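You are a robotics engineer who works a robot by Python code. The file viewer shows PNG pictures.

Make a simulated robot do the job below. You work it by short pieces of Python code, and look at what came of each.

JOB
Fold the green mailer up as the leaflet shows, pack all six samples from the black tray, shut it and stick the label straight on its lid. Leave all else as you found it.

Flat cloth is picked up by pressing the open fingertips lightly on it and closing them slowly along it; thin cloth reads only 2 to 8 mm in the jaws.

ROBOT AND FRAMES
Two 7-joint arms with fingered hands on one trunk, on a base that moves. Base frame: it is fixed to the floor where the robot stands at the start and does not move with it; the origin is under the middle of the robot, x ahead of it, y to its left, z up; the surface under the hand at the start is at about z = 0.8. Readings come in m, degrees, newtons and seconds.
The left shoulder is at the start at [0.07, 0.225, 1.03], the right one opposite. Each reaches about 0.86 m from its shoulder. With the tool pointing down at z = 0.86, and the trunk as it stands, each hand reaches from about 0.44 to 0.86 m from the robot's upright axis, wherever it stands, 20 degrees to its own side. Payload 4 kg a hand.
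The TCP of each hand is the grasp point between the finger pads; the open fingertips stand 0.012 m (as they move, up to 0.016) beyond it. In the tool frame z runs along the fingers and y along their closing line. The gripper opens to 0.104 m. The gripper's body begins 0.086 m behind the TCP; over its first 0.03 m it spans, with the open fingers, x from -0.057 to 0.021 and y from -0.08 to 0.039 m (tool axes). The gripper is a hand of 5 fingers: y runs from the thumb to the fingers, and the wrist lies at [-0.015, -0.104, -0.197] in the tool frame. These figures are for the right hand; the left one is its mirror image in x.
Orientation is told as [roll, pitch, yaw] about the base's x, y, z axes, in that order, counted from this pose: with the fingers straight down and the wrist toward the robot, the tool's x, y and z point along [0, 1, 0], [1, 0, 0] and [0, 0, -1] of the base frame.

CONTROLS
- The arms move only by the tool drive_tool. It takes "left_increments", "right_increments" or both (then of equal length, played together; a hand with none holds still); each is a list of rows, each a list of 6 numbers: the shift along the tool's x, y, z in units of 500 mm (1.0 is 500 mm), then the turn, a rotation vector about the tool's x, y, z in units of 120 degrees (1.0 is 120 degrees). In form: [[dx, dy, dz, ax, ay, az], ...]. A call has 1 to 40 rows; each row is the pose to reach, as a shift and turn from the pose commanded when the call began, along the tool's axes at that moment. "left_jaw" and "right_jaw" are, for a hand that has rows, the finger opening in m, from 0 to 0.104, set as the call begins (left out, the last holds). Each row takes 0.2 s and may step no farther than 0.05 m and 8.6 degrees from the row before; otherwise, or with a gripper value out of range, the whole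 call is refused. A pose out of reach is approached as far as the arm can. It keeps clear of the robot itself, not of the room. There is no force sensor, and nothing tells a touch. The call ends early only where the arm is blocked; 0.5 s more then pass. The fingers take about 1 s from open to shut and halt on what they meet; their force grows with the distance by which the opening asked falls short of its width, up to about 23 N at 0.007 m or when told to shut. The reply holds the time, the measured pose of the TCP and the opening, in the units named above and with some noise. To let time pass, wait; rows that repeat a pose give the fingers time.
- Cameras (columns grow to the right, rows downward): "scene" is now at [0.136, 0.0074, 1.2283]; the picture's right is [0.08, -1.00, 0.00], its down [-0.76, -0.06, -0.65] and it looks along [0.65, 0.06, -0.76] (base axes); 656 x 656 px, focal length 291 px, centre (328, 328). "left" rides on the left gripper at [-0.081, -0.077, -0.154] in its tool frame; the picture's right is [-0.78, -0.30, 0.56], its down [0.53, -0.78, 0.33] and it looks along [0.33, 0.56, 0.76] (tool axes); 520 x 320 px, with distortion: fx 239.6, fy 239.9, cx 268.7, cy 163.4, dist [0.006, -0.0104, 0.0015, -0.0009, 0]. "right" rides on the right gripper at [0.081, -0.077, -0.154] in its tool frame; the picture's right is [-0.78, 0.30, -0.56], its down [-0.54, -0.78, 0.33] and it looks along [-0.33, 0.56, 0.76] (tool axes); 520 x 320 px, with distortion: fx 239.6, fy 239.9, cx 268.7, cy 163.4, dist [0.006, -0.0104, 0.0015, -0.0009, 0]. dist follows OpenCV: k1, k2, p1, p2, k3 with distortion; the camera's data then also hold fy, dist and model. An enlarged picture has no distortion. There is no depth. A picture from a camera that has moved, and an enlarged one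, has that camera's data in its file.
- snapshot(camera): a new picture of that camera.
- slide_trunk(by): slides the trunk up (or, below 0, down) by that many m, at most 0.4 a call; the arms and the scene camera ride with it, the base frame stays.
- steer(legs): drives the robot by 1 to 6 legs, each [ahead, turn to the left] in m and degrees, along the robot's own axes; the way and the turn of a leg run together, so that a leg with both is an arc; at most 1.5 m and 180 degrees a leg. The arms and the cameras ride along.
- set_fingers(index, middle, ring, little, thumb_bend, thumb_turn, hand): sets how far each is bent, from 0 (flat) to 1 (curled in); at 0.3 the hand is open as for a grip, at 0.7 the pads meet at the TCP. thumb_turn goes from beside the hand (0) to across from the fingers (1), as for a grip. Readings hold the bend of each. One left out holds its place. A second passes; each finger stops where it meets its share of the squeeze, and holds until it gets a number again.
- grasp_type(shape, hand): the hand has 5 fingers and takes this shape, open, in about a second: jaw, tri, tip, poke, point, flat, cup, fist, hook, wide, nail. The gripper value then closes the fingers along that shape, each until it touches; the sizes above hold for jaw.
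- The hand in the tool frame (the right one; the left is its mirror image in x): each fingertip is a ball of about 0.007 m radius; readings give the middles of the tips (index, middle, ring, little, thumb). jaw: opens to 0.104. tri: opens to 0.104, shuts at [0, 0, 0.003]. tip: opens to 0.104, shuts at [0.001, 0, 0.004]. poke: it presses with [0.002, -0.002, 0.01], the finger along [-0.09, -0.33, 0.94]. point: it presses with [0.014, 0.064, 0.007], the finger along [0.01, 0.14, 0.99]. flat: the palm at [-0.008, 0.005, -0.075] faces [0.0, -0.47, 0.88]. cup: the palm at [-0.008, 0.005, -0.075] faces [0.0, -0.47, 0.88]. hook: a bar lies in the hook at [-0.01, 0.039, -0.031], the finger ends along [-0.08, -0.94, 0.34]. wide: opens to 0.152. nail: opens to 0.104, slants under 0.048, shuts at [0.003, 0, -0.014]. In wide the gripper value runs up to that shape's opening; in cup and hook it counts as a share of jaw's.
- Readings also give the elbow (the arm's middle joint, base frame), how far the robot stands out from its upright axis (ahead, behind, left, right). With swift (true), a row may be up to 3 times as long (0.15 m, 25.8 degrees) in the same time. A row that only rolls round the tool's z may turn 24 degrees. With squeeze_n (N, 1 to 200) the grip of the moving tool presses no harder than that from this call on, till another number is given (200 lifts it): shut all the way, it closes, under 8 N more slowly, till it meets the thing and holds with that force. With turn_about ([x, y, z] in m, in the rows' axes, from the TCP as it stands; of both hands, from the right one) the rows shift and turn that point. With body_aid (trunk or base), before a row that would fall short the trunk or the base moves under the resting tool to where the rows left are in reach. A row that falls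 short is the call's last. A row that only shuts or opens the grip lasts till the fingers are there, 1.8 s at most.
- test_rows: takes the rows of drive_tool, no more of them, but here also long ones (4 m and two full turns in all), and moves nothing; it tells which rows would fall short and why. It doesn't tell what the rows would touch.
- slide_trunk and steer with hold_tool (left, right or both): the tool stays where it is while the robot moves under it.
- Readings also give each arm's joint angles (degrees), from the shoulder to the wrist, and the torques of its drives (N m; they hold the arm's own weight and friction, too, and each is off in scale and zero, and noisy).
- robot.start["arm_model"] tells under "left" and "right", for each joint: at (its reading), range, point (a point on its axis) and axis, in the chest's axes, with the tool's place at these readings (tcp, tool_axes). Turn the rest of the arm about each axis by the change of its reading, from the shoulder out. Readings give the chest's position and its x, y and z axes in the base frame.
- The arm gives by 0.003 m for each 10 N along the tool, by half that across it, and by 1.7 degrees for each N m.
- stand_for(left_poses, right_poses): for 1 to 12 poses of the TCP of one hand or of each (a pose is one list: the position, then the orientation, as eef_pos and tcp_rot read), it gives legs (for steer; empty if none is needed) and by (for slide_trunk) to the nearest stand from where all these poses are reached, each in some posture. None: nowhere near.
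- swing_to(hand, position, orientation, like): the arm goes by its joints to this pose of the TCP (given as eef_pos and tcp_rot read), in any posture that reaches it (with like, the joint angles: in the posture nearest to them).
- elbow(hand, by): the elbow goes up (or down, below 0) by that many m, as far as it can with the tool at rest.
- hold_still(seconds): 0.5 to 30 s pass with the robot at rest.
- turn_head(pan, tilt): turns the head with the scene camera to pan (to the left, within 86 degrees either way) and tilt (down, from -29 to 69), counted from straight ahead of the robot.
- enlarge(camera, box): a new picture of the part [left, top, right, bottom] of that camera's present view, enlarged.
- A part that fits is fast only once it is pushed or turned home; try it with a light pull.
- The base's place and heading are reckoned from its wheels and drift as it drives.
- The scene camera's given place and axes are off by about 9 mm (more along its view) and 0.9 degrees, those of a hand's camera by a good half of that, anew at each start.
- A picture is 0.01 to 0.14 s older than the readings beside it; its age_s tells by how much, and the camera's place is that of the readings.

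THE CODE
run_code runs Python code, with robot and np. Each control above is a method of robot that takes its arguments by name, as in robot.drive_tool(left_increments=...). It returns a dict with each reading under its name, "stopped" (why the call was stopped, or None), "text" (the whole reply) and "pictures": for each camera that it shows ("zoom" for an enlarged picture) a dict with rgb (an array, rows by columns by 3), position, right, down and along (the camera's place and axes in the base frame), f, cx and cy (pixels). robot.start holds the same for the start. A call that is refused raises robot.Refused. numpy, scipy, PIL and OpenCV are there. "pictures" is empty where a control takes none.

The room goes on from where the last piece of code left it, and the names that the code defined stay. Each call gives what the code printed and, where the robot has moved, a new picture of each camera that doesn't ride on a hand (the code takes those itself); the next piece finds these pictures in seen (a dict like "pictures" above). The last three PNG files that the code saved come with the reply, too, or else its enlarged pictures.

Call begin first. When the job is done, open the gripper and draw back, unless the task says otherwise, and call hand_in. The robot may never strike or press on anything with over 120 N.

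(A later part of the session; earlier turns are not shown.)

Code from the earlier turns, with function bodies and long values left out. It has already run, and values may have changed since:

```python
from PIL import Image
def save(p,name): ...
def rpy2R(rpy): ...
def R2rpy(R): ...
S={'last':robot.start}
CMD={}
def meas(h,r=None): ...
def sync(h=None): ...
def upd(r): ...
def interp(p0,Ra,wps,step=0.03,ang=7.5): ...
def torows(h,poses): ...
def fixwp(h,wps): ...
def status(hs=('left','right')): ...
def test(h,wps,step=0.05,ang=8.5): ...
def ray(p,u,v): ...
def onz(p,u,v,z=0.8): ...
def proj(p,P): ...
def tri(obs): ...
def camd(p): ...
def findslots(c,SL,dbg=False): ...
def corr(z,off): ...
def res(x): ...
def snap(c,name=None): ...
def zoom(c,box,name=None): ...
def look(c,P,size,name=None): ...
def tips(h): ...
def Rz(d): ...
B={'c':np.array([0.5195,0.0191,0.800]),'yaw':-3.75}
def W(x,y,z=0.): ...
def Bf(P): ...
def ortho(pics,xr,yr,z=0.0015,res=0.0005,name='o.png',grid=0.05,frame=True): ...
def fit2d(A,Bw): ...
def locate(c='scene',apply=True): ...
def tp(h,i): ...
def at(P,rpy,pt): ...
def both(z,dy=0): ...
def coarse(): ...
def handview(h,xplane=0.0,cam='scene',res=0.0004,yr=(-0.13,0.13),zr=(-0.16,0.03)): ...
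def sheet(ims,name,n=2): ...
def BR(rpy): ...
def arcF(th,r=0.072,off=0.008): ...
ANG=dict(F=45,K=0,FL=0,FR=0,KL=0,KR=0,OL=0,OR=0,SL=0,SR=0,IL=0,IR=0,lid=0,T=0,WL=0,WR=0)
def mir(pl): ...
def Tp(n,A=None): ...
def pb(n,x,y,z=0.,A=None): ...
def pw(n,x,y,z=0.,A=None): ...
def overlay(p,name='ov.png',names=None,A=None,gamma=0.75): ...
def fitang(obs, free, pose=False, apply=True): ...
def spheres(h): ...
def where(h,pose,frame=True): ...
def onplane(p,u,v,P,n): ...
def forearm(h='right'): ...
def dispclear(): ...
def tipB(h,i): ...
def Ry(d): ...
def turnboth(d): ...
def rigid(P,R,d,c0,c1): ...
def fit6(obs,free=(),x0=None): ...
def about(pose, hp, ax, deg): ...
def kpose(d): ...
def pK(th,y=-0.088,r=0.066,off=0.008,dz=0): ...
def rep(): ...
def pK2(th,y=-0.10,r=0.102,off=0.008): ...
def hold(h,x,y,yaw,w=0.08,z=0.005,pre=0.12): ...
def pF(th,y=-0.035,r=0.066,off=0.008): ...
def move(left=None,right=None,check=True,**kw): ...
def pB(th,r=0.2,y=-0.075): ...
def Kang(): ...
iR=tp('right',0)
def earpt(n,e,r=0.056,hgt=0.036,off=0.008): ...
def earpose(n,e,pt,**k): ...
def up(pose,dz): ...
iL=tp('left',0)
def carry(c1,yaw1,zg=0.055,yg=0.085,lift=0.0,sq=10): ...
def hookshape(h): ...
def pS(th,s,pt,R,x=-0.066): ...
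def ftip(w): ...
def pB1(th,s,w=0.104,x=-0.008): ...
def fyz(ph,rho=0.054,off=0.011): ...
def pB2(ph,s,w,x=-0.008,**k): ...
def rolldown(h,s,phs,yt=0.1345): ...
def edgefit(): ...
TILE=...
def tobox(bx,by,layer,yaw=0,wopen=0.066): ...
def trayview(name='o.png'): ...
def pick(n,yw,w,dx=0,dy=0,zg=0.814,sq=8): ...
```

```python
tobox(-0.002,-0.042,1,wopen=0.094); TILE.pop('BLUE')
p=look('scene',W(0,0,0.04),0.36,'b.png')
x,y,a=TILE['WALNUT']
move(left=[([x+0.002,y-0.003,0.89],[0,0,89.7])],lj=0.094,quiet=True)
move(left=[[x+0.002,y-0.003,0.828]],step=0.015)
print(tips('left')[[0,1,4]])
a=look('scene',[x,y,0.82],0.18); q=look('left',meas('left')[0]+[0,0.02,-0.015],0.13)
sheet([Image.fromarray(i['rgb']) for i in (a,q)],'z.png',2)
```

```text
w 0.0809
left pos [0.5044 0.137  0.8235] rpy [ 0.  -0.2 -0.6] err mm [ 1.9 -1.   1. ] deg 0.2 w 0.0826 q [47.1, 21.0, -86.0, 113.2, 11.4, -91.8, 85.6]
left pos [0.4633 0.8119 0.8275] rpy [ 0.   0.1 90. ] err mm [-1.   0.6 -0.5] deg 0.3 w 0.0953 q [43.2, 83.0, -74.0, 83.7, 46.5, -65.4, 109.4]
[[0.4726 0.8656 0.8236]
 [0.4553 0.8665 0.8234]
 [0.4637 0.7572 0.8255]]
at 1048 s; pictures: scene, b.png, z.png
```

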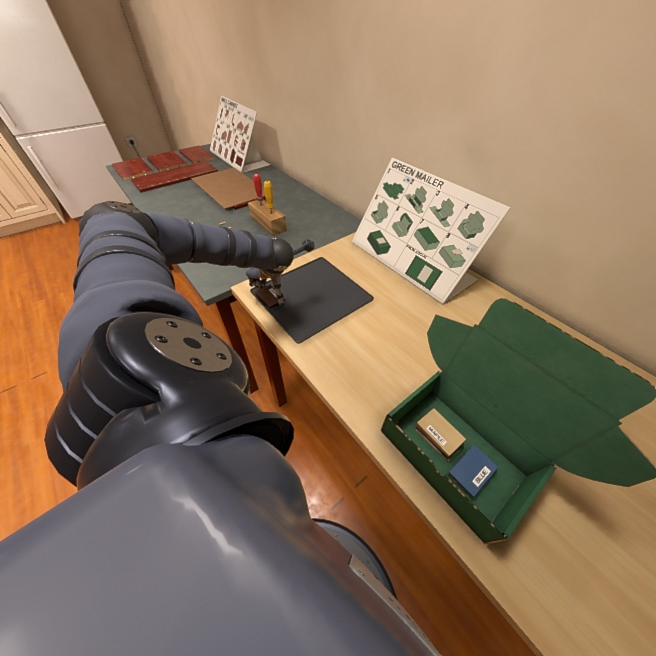

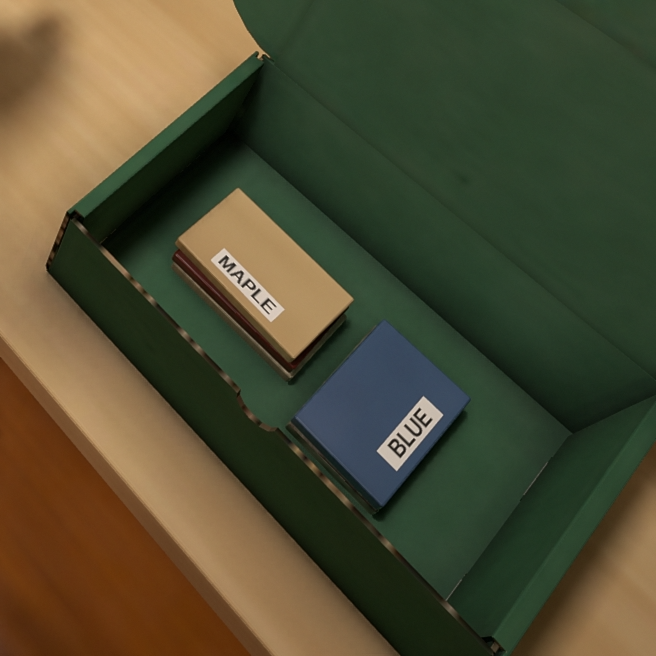

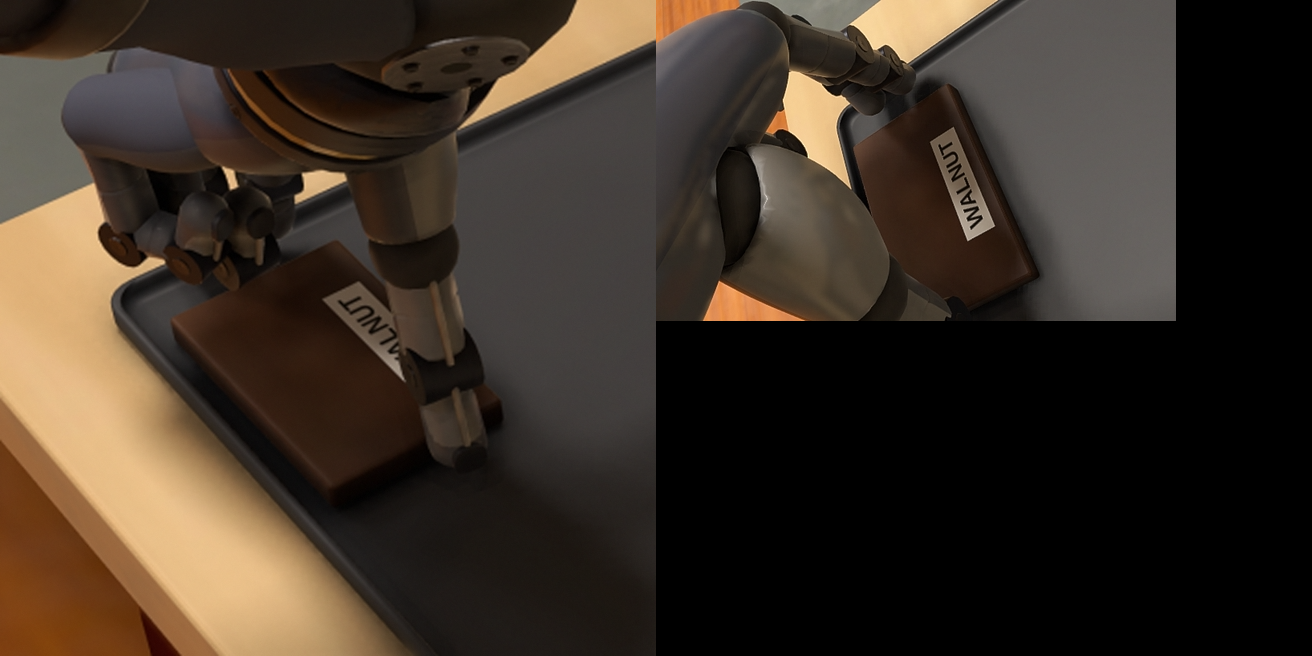

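```python
for P in ([x+0.002,y-0.005,0.821],[x+0.002,y-0.0055,0.818],[x+0.002,y-0.008,0.8165],[x+0.002,y-0.013,0.816],[x+0.002,y-0.013,0.814]):
    move(left=[P],step=0.002,quiet=True); print(np.round((meas('left')[0]-CMD['left'][0])*1000,1),S['last']['left_gripper_width'],tips('left')[[0,1,4]].round(4).tolist())
a=look('scene',[x,y,0.82],0.18)
move(left=[CMD['left']]*3,lj=0,squeeze_n=8,quiet=True); w1=S['last']['left_gripper_width']
move(left=[CMD['left'][0]+[0,0,0.022]],step=0.005,quiet=True); print('w',w1,S['last']['left_gripper_width'],S['last']['left_fingertips'])
c=look('scene',[x,y,0.82],0.18); q=look('left',meas('left')[0],0.13)
sheet([Image.fromarray(i['rgb']) for i in (a,c,q)],'z.png',3)
```

```text
[-1.  -0.2 -0.3] 0.0953 [[0.4728, 0.8628, 0.8167], [0.4555, 0.8637, 0.8165], [0.4635, 0.7544, 0.8188]]
[ 0.2 -0.5  0.8] 0.0953 [[0.474, 0.862, 0.8148], [0.4567, 0.8629, 0.8146], [0.4647, 0.7536, 0.8169]]
[-1.2  0.2 -0.2] 0.0953 [[0.4726, 0.8602, 0.8124], [0.4553, 0.8611, 0.8122], [0.4633, 0.7518, 0.8143]]
[-0.1 -0.1 -0.6] 0.0953 [[0.4737, 0.8549, 0.8115], [0.4564, 0.8558, 0.8113], [0.4644, 0.7465, 0.8134]]
[ 0.2 -0.7  1.6] 0.0947 [[0.474, 0.8543, 0.812], [0.4563, 0.8552, 0.8115], [0.4647, 0.7459, 0.8133]]
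w 0.0816 0.0806 [[-0.009, 0.0469, 0.0043], [0.0086, 0.0484, 0.004], [0.0254, -0.0038, -0.0649], [0.0375, -0.006, -0.0708], [0.0, -0.0487, 0.0027]]
at 1055 s; pictures: scene, z.png
```

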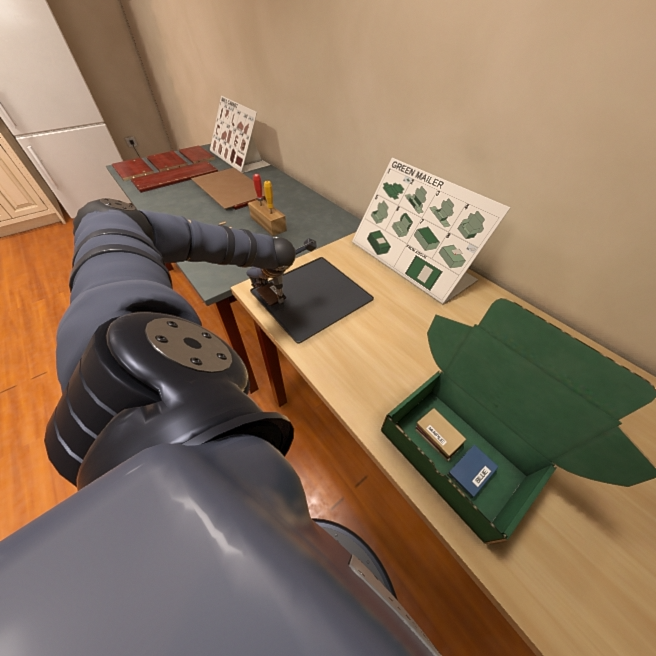

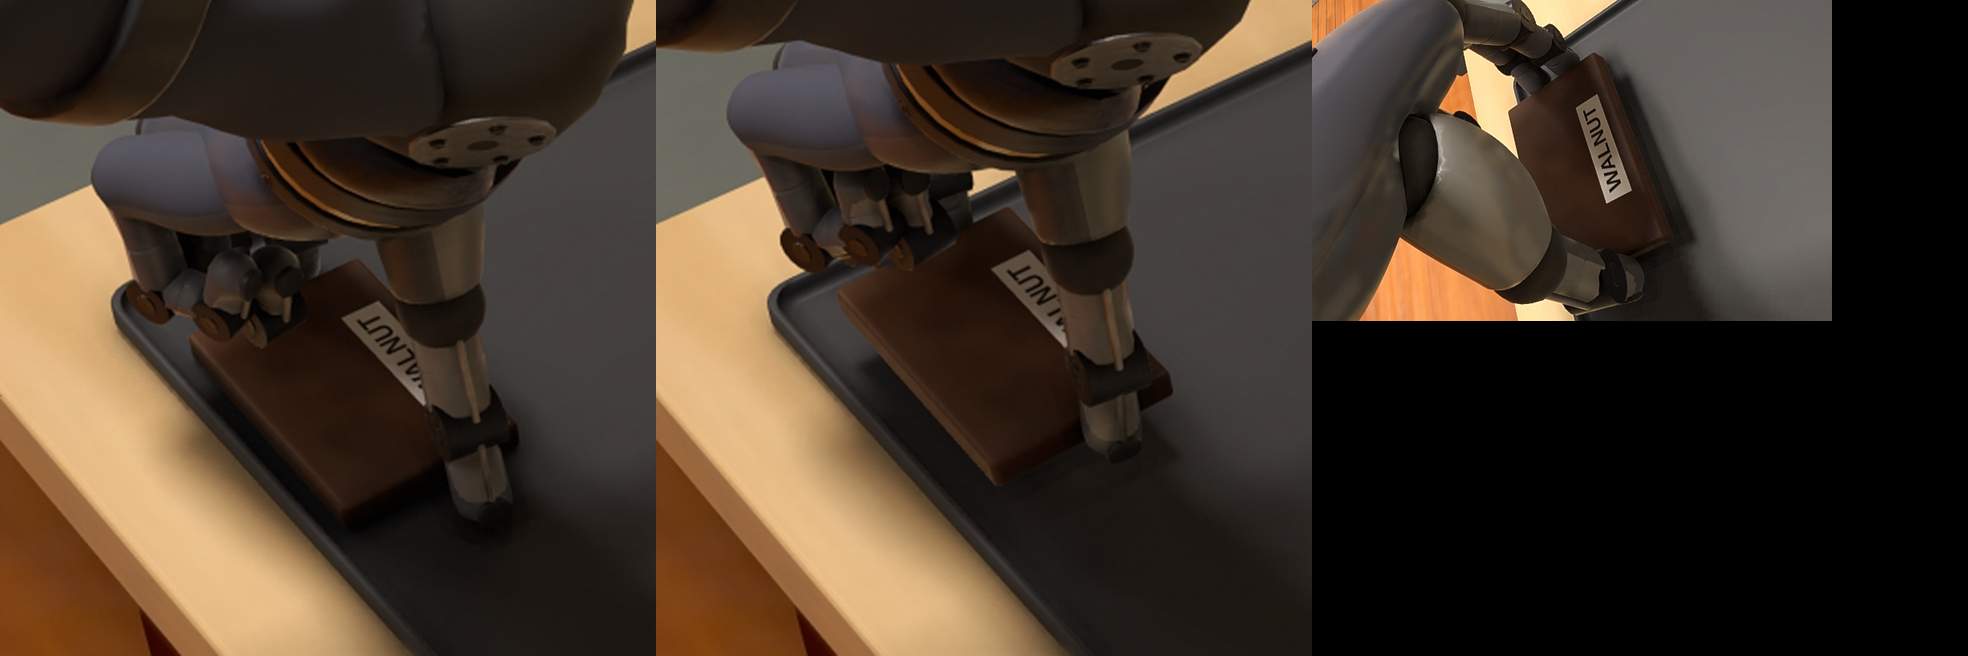

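```python
tobox(-0.001,-0.043,2,wopen=0.094); TILE.pop('WALNUT')
upd(robot.turn_head(pan=5,tilt=55))
p=look('scene',W(0,0,0.04),0.32,'b.png')
p=look('scene',W(0.04,0,0.16),0.5); overlay(p,'ov.png')
```

```text
w 0.0789
left pos [0.5037 0.1359 0.8306] rpy [ 0.  -0.1 -0.9] err mm [ 0.2 -1.1  0.1] deg 0.2 w 0.0782 q [47.2, 20.8, -85.1, 113.9, 11.9, -92.7, 84.7]
at 1075 s; pictures: scene, b.png, ov.png
```

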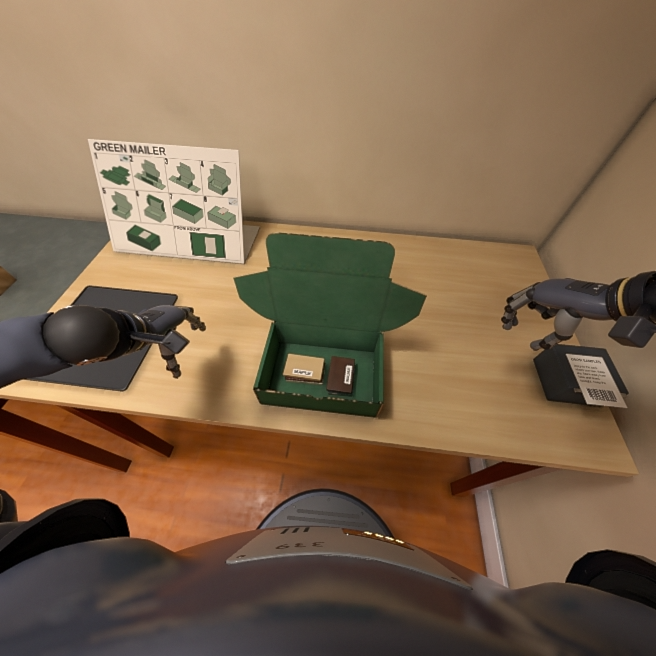

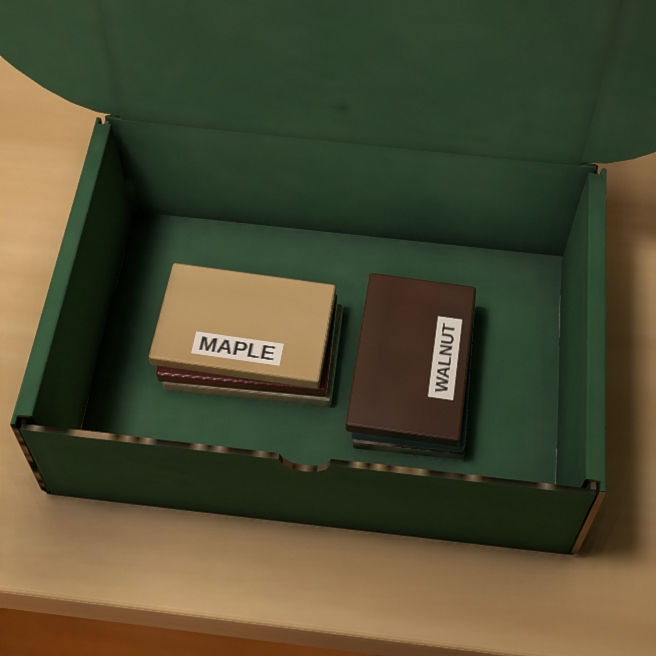

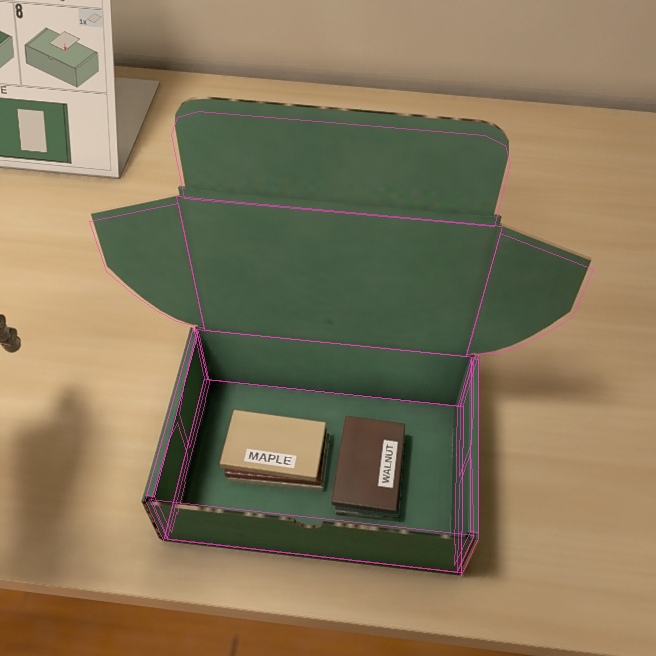

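```python
print(iL,iR)
p=look('scene',W(0.08,0.13,0.21),0.2,'a.png');p2=look('scene',W(0.08,-0.13,0.21),0.2,'b.png')
```

```text
[-0.0138  0.062   0.0004] [ 0.0142  0.0637 -0.0006]
at 1075 s; pictures: a.png, b.png
```

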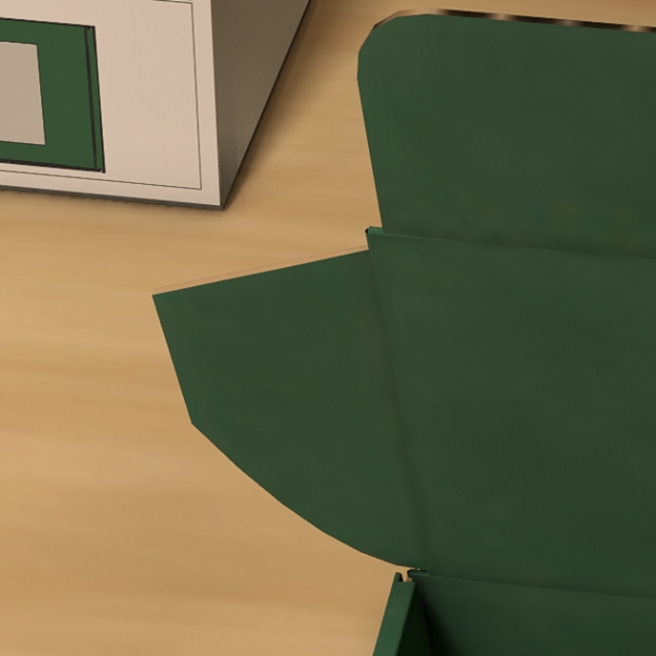

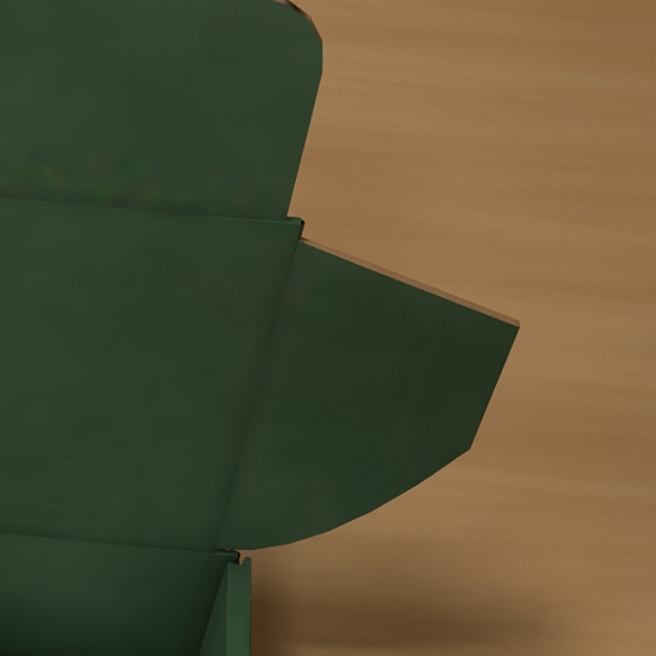

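```python
obs=[(p,'WL',(0.289,0.188),(152,295)),(p,'WL',(0.232,0.188),(192,423)),(p,'WL',(0.3155,0.1155),(369,249)),(p2,'WR',(0.289,-0.188),(519,326)),(p2,'WR',(0.232,-0.188),(470,449)),(p2,'WR',(0.3155,-0.1155),(302,241))]
fitang(obs,['lid','WL','WR'],apply=False)
move(left=[([0.50,0.56,1.02],[0,-30,-80])],quiet=True)
upd(robot.grasp_type(shape='point',hand='left'))
q=snap('left'); overlay(q,'l.png'); status(['left']); print(S['last']['left_fingertips'])
```

```text
{'lid': np.float64(-3.5), 'WL': np.float64(-0.4), 'WR': np.float64(-0.9)} res mm [ 1.3  0.2  0.9  0.8  1.2  0.5  0.8 -0.1  0.6 -0.1 -0.3  0.1] 
left pos [0.5    0.5596 1.0203] rpy [  0.  -30.  -79.7] err mm [ 0.  -0.4  0.3] deg 0.3 w 0.0004 q [60.9, 85.1, -73.3, 78.6, 158.0, -82.8, -100.7]
[[-0.0144, 0.0629, -0.0009], [0.009, -0.0086, -0.0516], [0.0246, -0.0117, -0.0558], [0.0385, -0.0109, -0.062], [-0.0184, 0.0328, -0.0273]]
at 1079 s; pictures: scene, l.png
```

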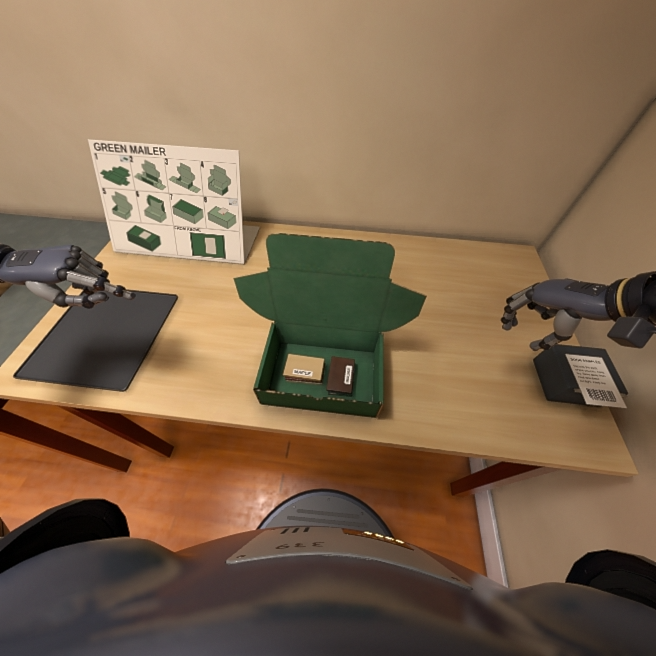

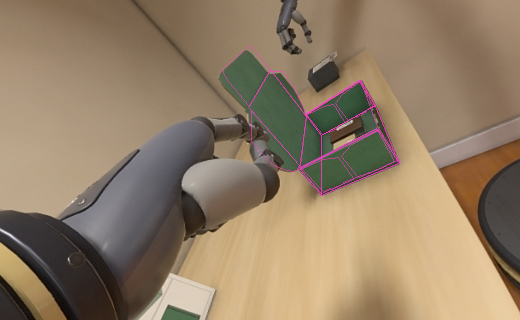

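```python
ANG.update(lid=-3.5,WL=0,WR=0)
q=zoom('left',[200,30,410,200]); im=Image.fromarray(q['rgb']).resize((1040,640),Image.LANCZOS)
o=overlay(q,None).resize((1040,640),Image.LANCZOS); sheet([im,o],'l.png',1)
```

```text
at 1079 s; pictures: l.png
```

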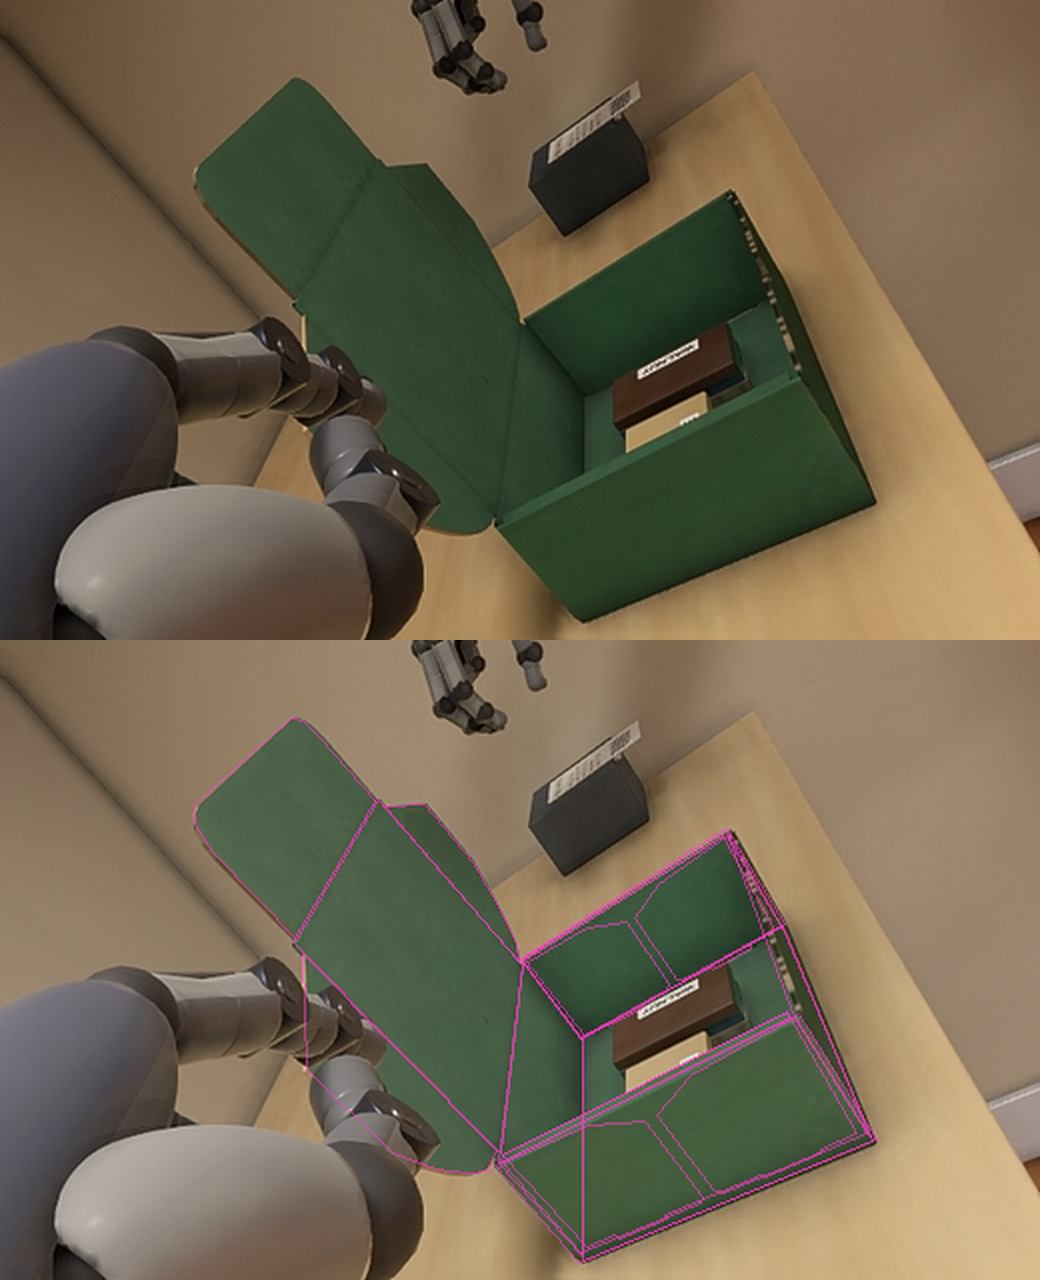

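```python
def wingpose(h,th,lid=-2,r=0.057,hh=0.072,off=0.0095,yaw=None,pitch=-30):
    s=1 if h=='left' else -1; n='WL' if s>0 else 'WR'
    A=dict(ANG); A.update({n:th,'lid':lid})
    if yaw is None: yaw=np.interp(th,[0,70,132],[-95,-85,-50])
    return at(pw(n,0.163+hh,s*(0.1145+r),-off,A),BR([0,pitch,s*yaw]),iL if s>0 else iR)
iL=np.array([-0.0142,0.0629,-0.0005])
move(right=[([0.45,-0.12,1.0],[0,0,60]),(W(-0.050,-0.035,0.16),BR([0,0,90]))],rj=0.102,squeeze_n=200,quiet=True)
move(right=[W(-0.050,-0.035,0.03)],step=0.02,quiet=True)
a=look('scene',W(-0.02,-0.03,0.05),0.3)
move(right=[W(-0.050,-0.035,0.018)],step=0.006)
move(right=[W(-0.050,-0.035,0.008)],step=0.004)
print([tipB('right',i).round(4) for i in (0,1,4)],S['last']['right_elbow'])
p0=wingpose('left',0,lid=-3.5,off=0.022)
move(left=[(p0[0]+[0,0.08,0.0],p0[1]),p0],step=0.02)
print(tipB('left',0),S['last']['left_fingertips'][0])
print(test('left',[wingpose('left',t) for t in range(0,140,10)])[:100])
b=look('scene',W(0.04,0.05,0.12),0.45); sheet([Image.fromarray(i['rgb']) for i in (a,b)],'z.png'); q=snap('left','l.png')
```

```text
right pos [0.4544 0.1446 0.8181] rpy [ 0.2  0.3 89.5] err mm [-0.2 -1.   0.1] deg 0.4 w 0.0959 q [47.7, 33.4, -79.1, 109.4, 64.6, -53.5, -19.5]
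right pos [0.4548 0.1454 0.8129] rpy [-0.1 -0.9 89.4] err mm [ 0.2 -0.2  4.9] deg 0.9 w 0.0952 q [46.8, 33.7, -79.1, 108.7, 64.5, -51.5, -21.0]
[array([-0.059 ,  0.0225,  0.0113]), array([-0.0416,  0.0218,  0.0109]), array([-0.0496, -0.0942,  0.01  ])] [0.3647, -0.254, 1.0334]
left pos [0.6337 0.402  0.9211] rpy [ -0.1 -30.1 -95.6] err mm [-0.3 -0.7 -0.5] deg 0.1 w 0.0959 q [62.8, 43.8, -71.0, 47.8, 142.7, -88.6, -103.7]
[0.1078 0.1708 0.1525] [-0.0136, 0.0626, 0.0]
every row is in reach
left fingertips at the last pose, as now bent (base frame): [[0.54, 0.265, 0.9
at 1092 s; pictures: scene, z.png, l.png
```

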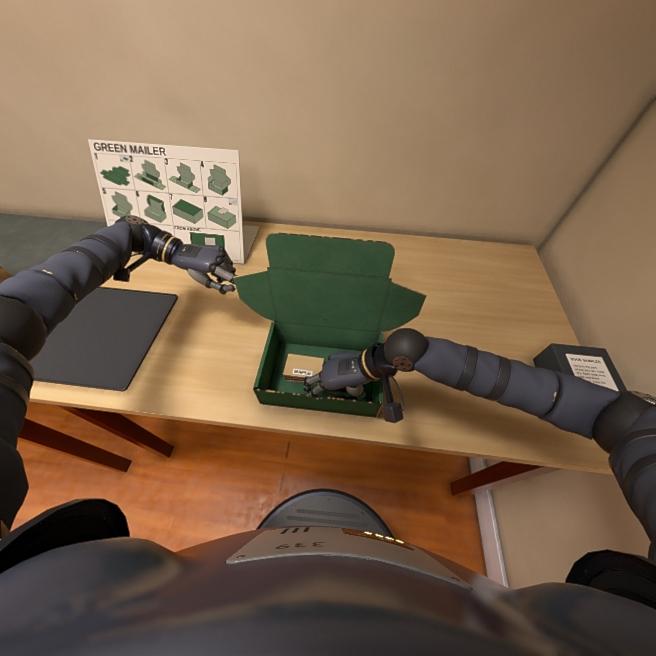

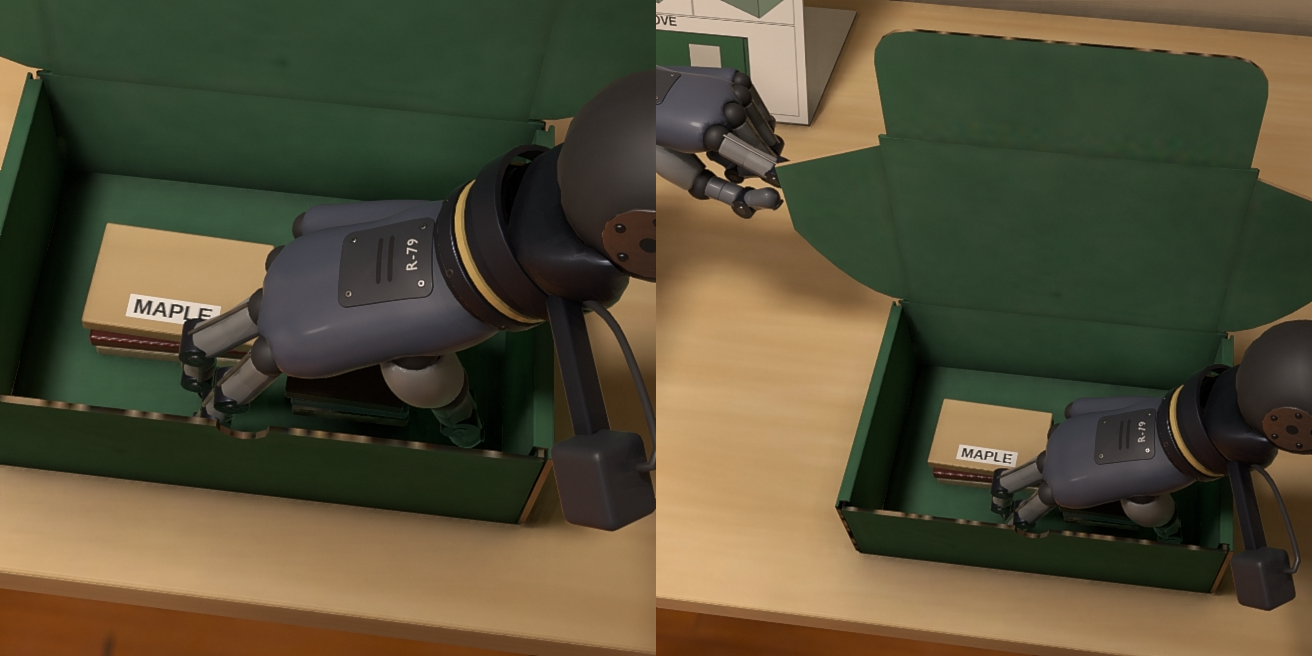

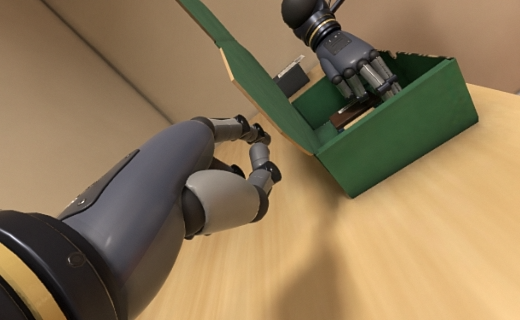

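```python
def shot(h,names=('lid','T','WL','WR'),A=None):
    p=look('scene',W(0.04,0.0,0.14),0.45); q=snap(h)
    a=overlay(p,None,names,A); b=overlay(q,None,names,A)
    out=Image.new('RGB',(656,656+404)); out.paste(a,(0,0)); out.paste(b.resize((656,404)),(0,656)); return out,p,q
ims=[]
for t0,t1 in ((0,45),(45,90)):
    move(left=[wingpose('left',t) for t in np.arange(t0,t1+1,5)],step=0.008,quiet=True)
    o,p,q=shot('left',A=dict(ANG,WL=t1,lid=-2)); ims.append(o)
sheet(ims,'z.png'); status()
```

```text
left pos [0.5333 0.3619 0.9257] rpy [ -0.2 -29.9 -74.3] err mm [1.1 2.2 0.6] deg 0.2 w 0.0 q [45.2, 71.9, -68.2, 100.7, 148.0, -43.5, -92.2]
right pos [0.4542 0.1465 0.8132] rpy [-0.3 -1.2 89.6] err mm [-0.4  0.9  5.2] deg 1.3 w 0.096 q [46.7, 33.7, -79.1, 108.8, 64.7, -51.4, -21.1]
at 1097 s; pictures: scene, z.png
```

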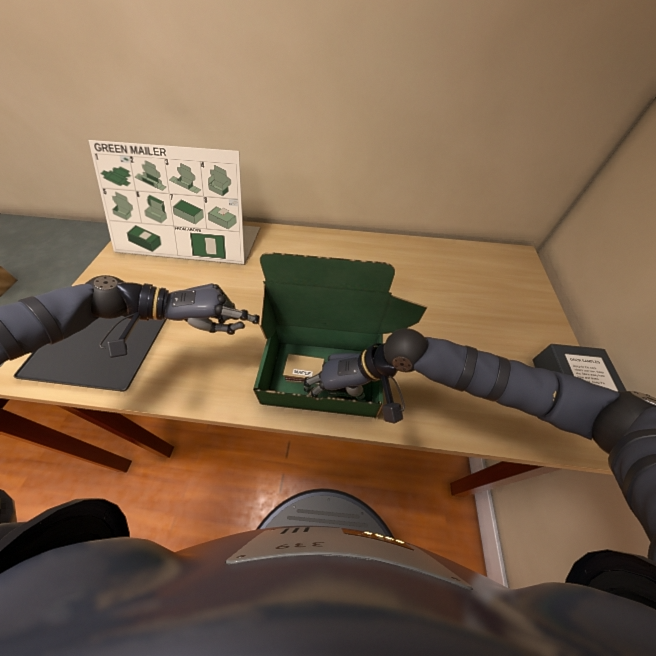

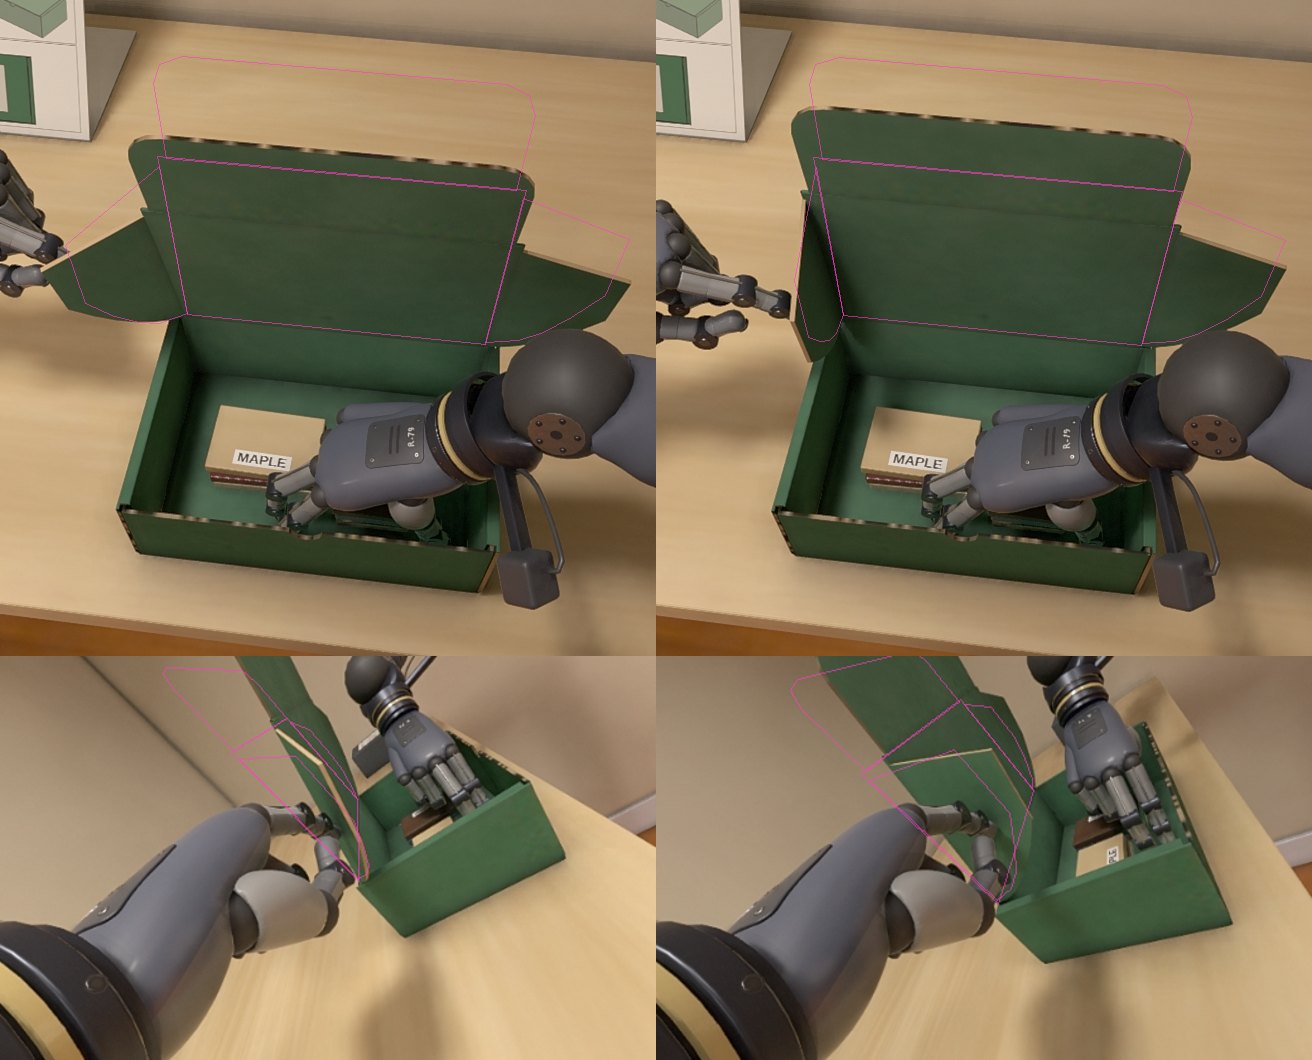

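```python
ims=[];PP=[]
for t0,t1 in ((90,110),(110,125)):
    move(left=[wingpose('left',t,r=0.054) for t in np.arange(t0,t1+1,5)],step=0.008,quiet=True)
    o,p,q=shot('left',A=dict(ANG,WL=t1,lid=-2)); ims.append(o); PP.append((p,q))
sheet(ims,'z.png'); status()
```

```text
left pos [0.5216 0.3228 0.9241] rpy [ -0.3 -30.2 -54.5] err mm [ 1.4 -0.5 -0.7] deg 0.3 w 0.0962 q [43.0, 76.4, -74.3, 119.2, 140.4, -9.2, -78.6]
right pos [0.4542 0.1464 0.8132] rpy [-0.4 -1.1 89.5] err mm [-0.4  0.8  5.2] deg 1.2 w 0.1006 q [46.7, 33.7, -79.0, 108.8, 64.6, -51.4, -21.0]
at 1100 s; pictures: scene, z.png
```

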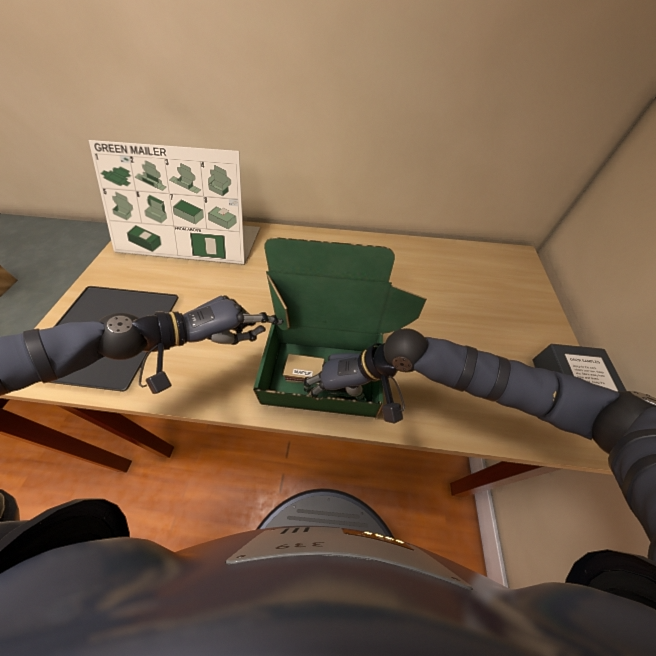

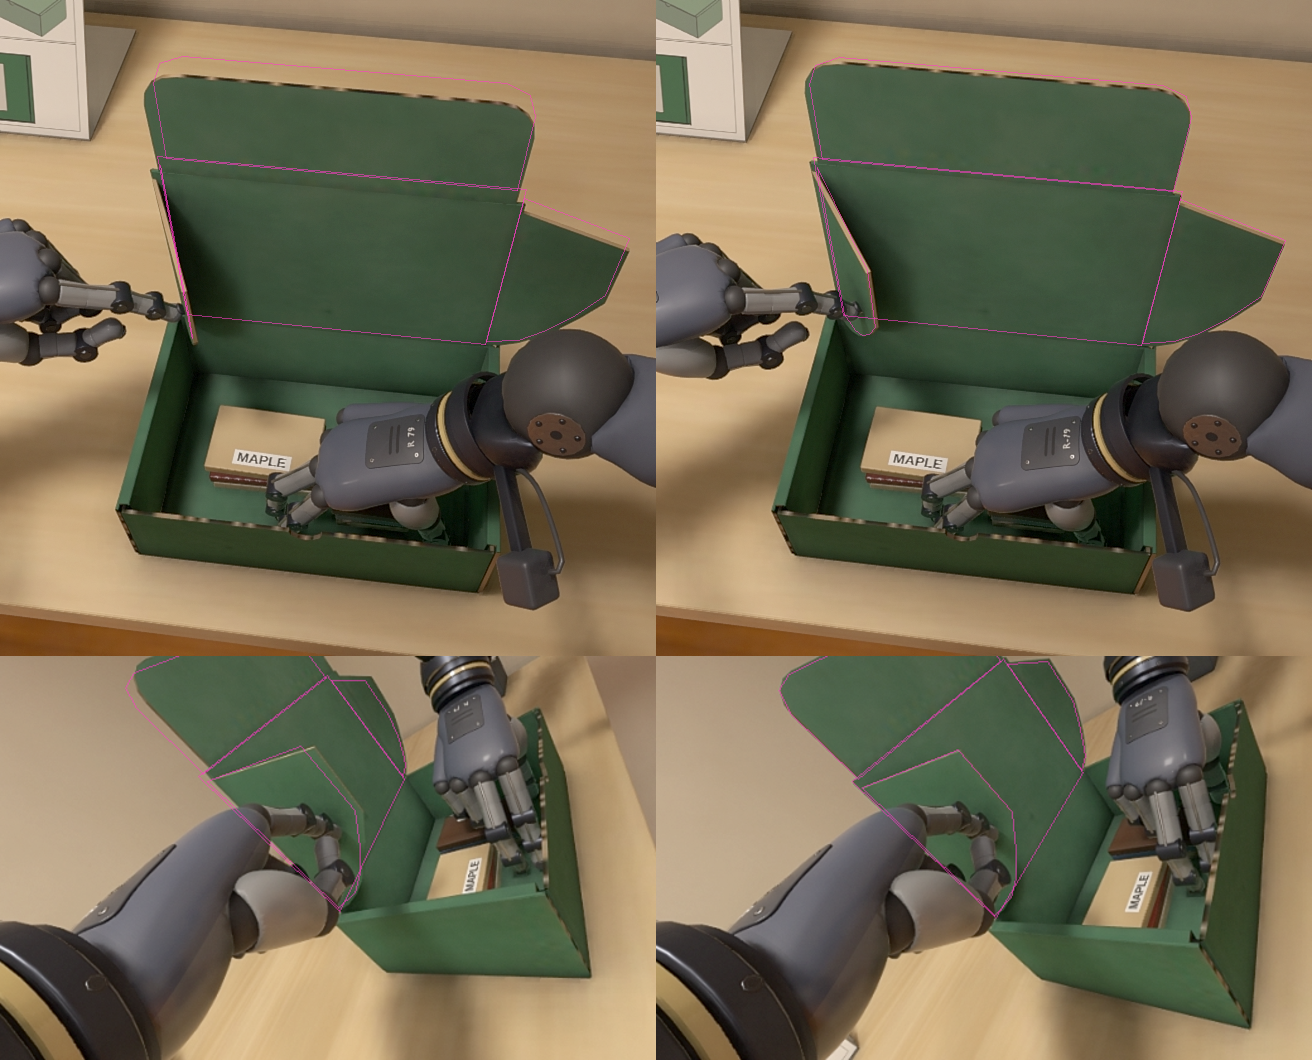

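```python
move(left=[wingpose('left',t,r=0.054) for t in (127.5,130)],step=0.004,quiet=True)
o1,p,q=shot('left',A=dict(ANG,WL=130,lid=-2))
move(left=[wingpose('left',t,r=0.054) for t in np.arange(125,69,-5)],step=0.008,quiet=True)
o2,p,q=shot('left',A=dict(ANG,WL=93,lid=-2))
sheet([o1,o2],'z.png'); p=look('scene',W(0.04,0.11,0.17),0.2,'a.png')
```

```text
at 1104 s; pictures: scene, z.png, a.png
```

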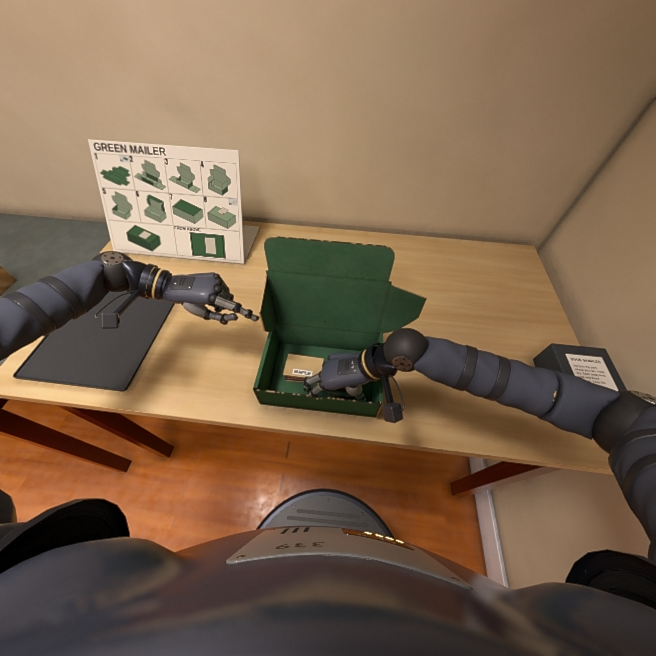

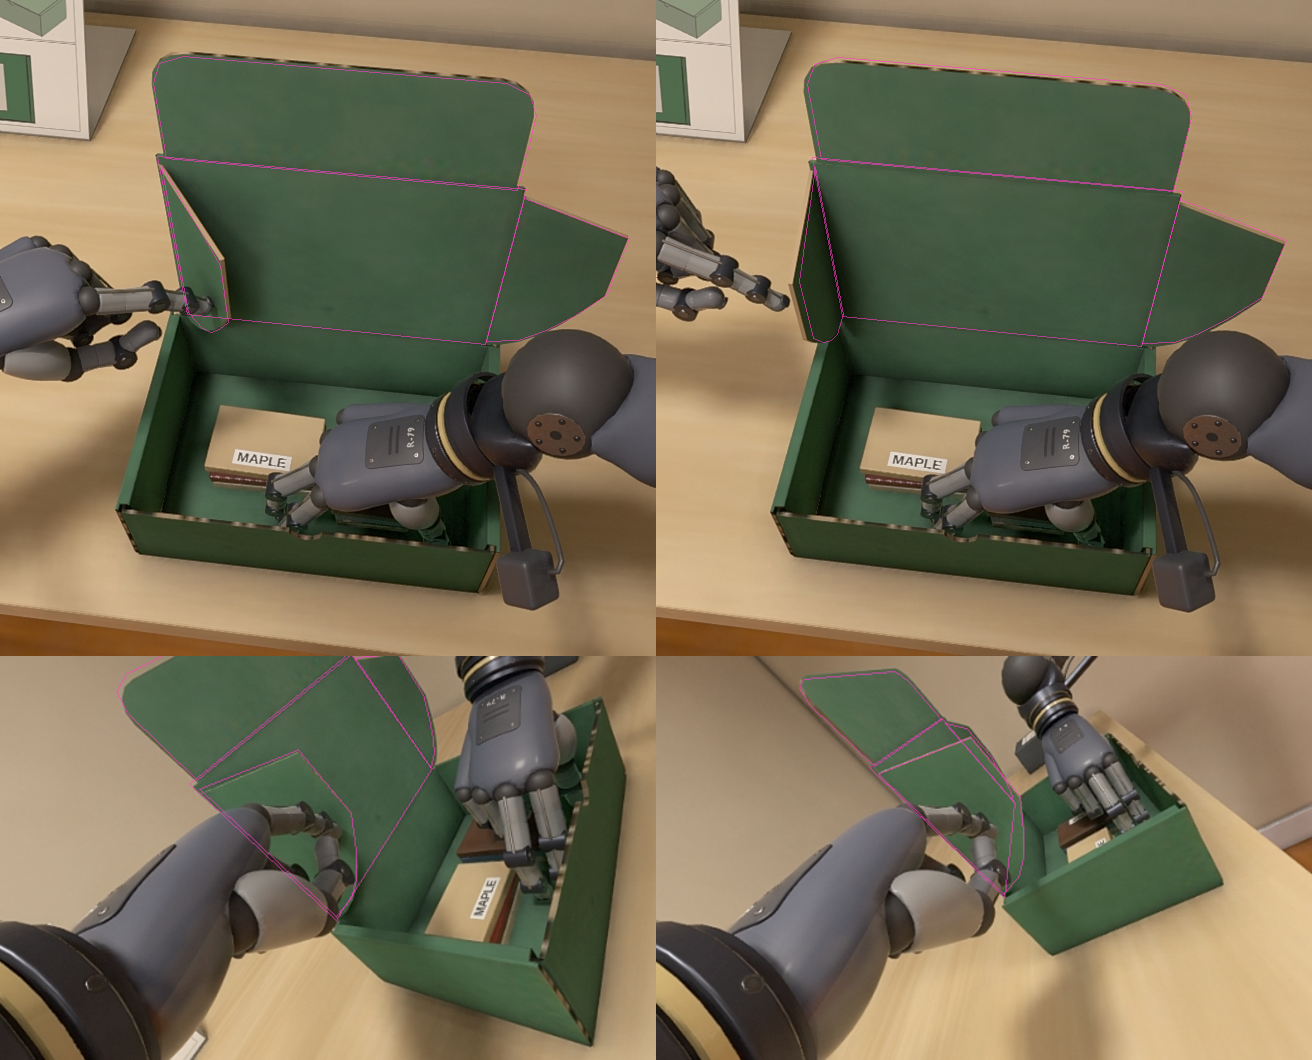

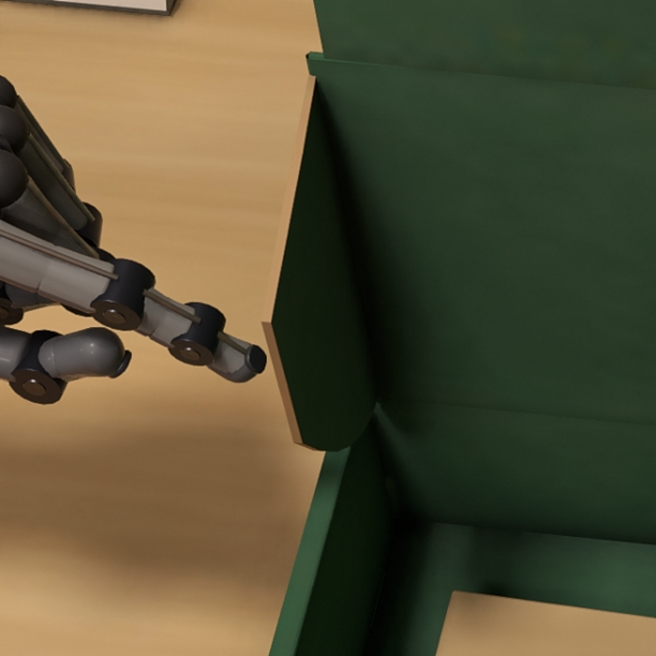

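```python
def wingmeas(p,root,tip,low,h='left',lid=None):
    A=dict(ANG)
    if lid is not None: A['lid']=lid
    n=pb('lid',0.3,0,0,A)-pb('lid',0.2,0,0,A); n/=np.linalg.norm(n); nW=Rz(B['yaw'])@n
    out=[]
    for (u,v),xx in ((root,0.3155),(tip,0.289),(low,0.232)):
        o,d=ray(p,u,v); P0=pw('lid',xx,0,0,A); X=Bf(o+d*np.dot(P0-o,nW)/np.dot(d,nW)); out.append(X)
    m=pb('lid',0.3,0,1,A)-pb('lid',0.3,0,0,A); s=1 if h=='left' else -1
    ang=[np.degrees(np.arctan2(np.dot(X-out[0],m),s*(X-out[0])[1])) for X in out[1:]]
    print(np.round(out,4).tolist(),np.round(ang,1))
wingmeas(p,(316,76),(272,322),(303,443),lid=-1.5); wingmeas(p,(307,75),(262,322),(294,442),lid=-1.5)
```

```text
[[0.082, 0.1153, 0.2355], [0.01, 0.1146, 0.2109], [0.0088, 0.1148, 0.1539]] [90.5 90.4]
[[0.0821, 0.118, 0.2355], [0.0096, 0.1174, 0.2109], [0.0088, 0.1176, 0.1539]] [90.5 90.3]
at 1104 s; pictures: none, as the robot has not moved
```

```python
for uv in ((325,452),(270,656),(350,449),(298,656),(377,403)):
    print(Bf(onz(p,*uv,0.8+0.0835)).round(4))
a=look('scene',W(0.06,0.118,0.085),0.07,'a.png'); b=look('scene',W(-0.07,0.118,0.08),0.07,'b.png')
```

```text
[0.053  0.129  0.0835]
[-0.0276  0.1283  0.0835]
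[0.0553 0.1207 0.0835]
[-0.0265  0.1194  0.0835]
[0.0759 0.1156 0.0835]
at 1104 s; pictures: a.png, b.png
```

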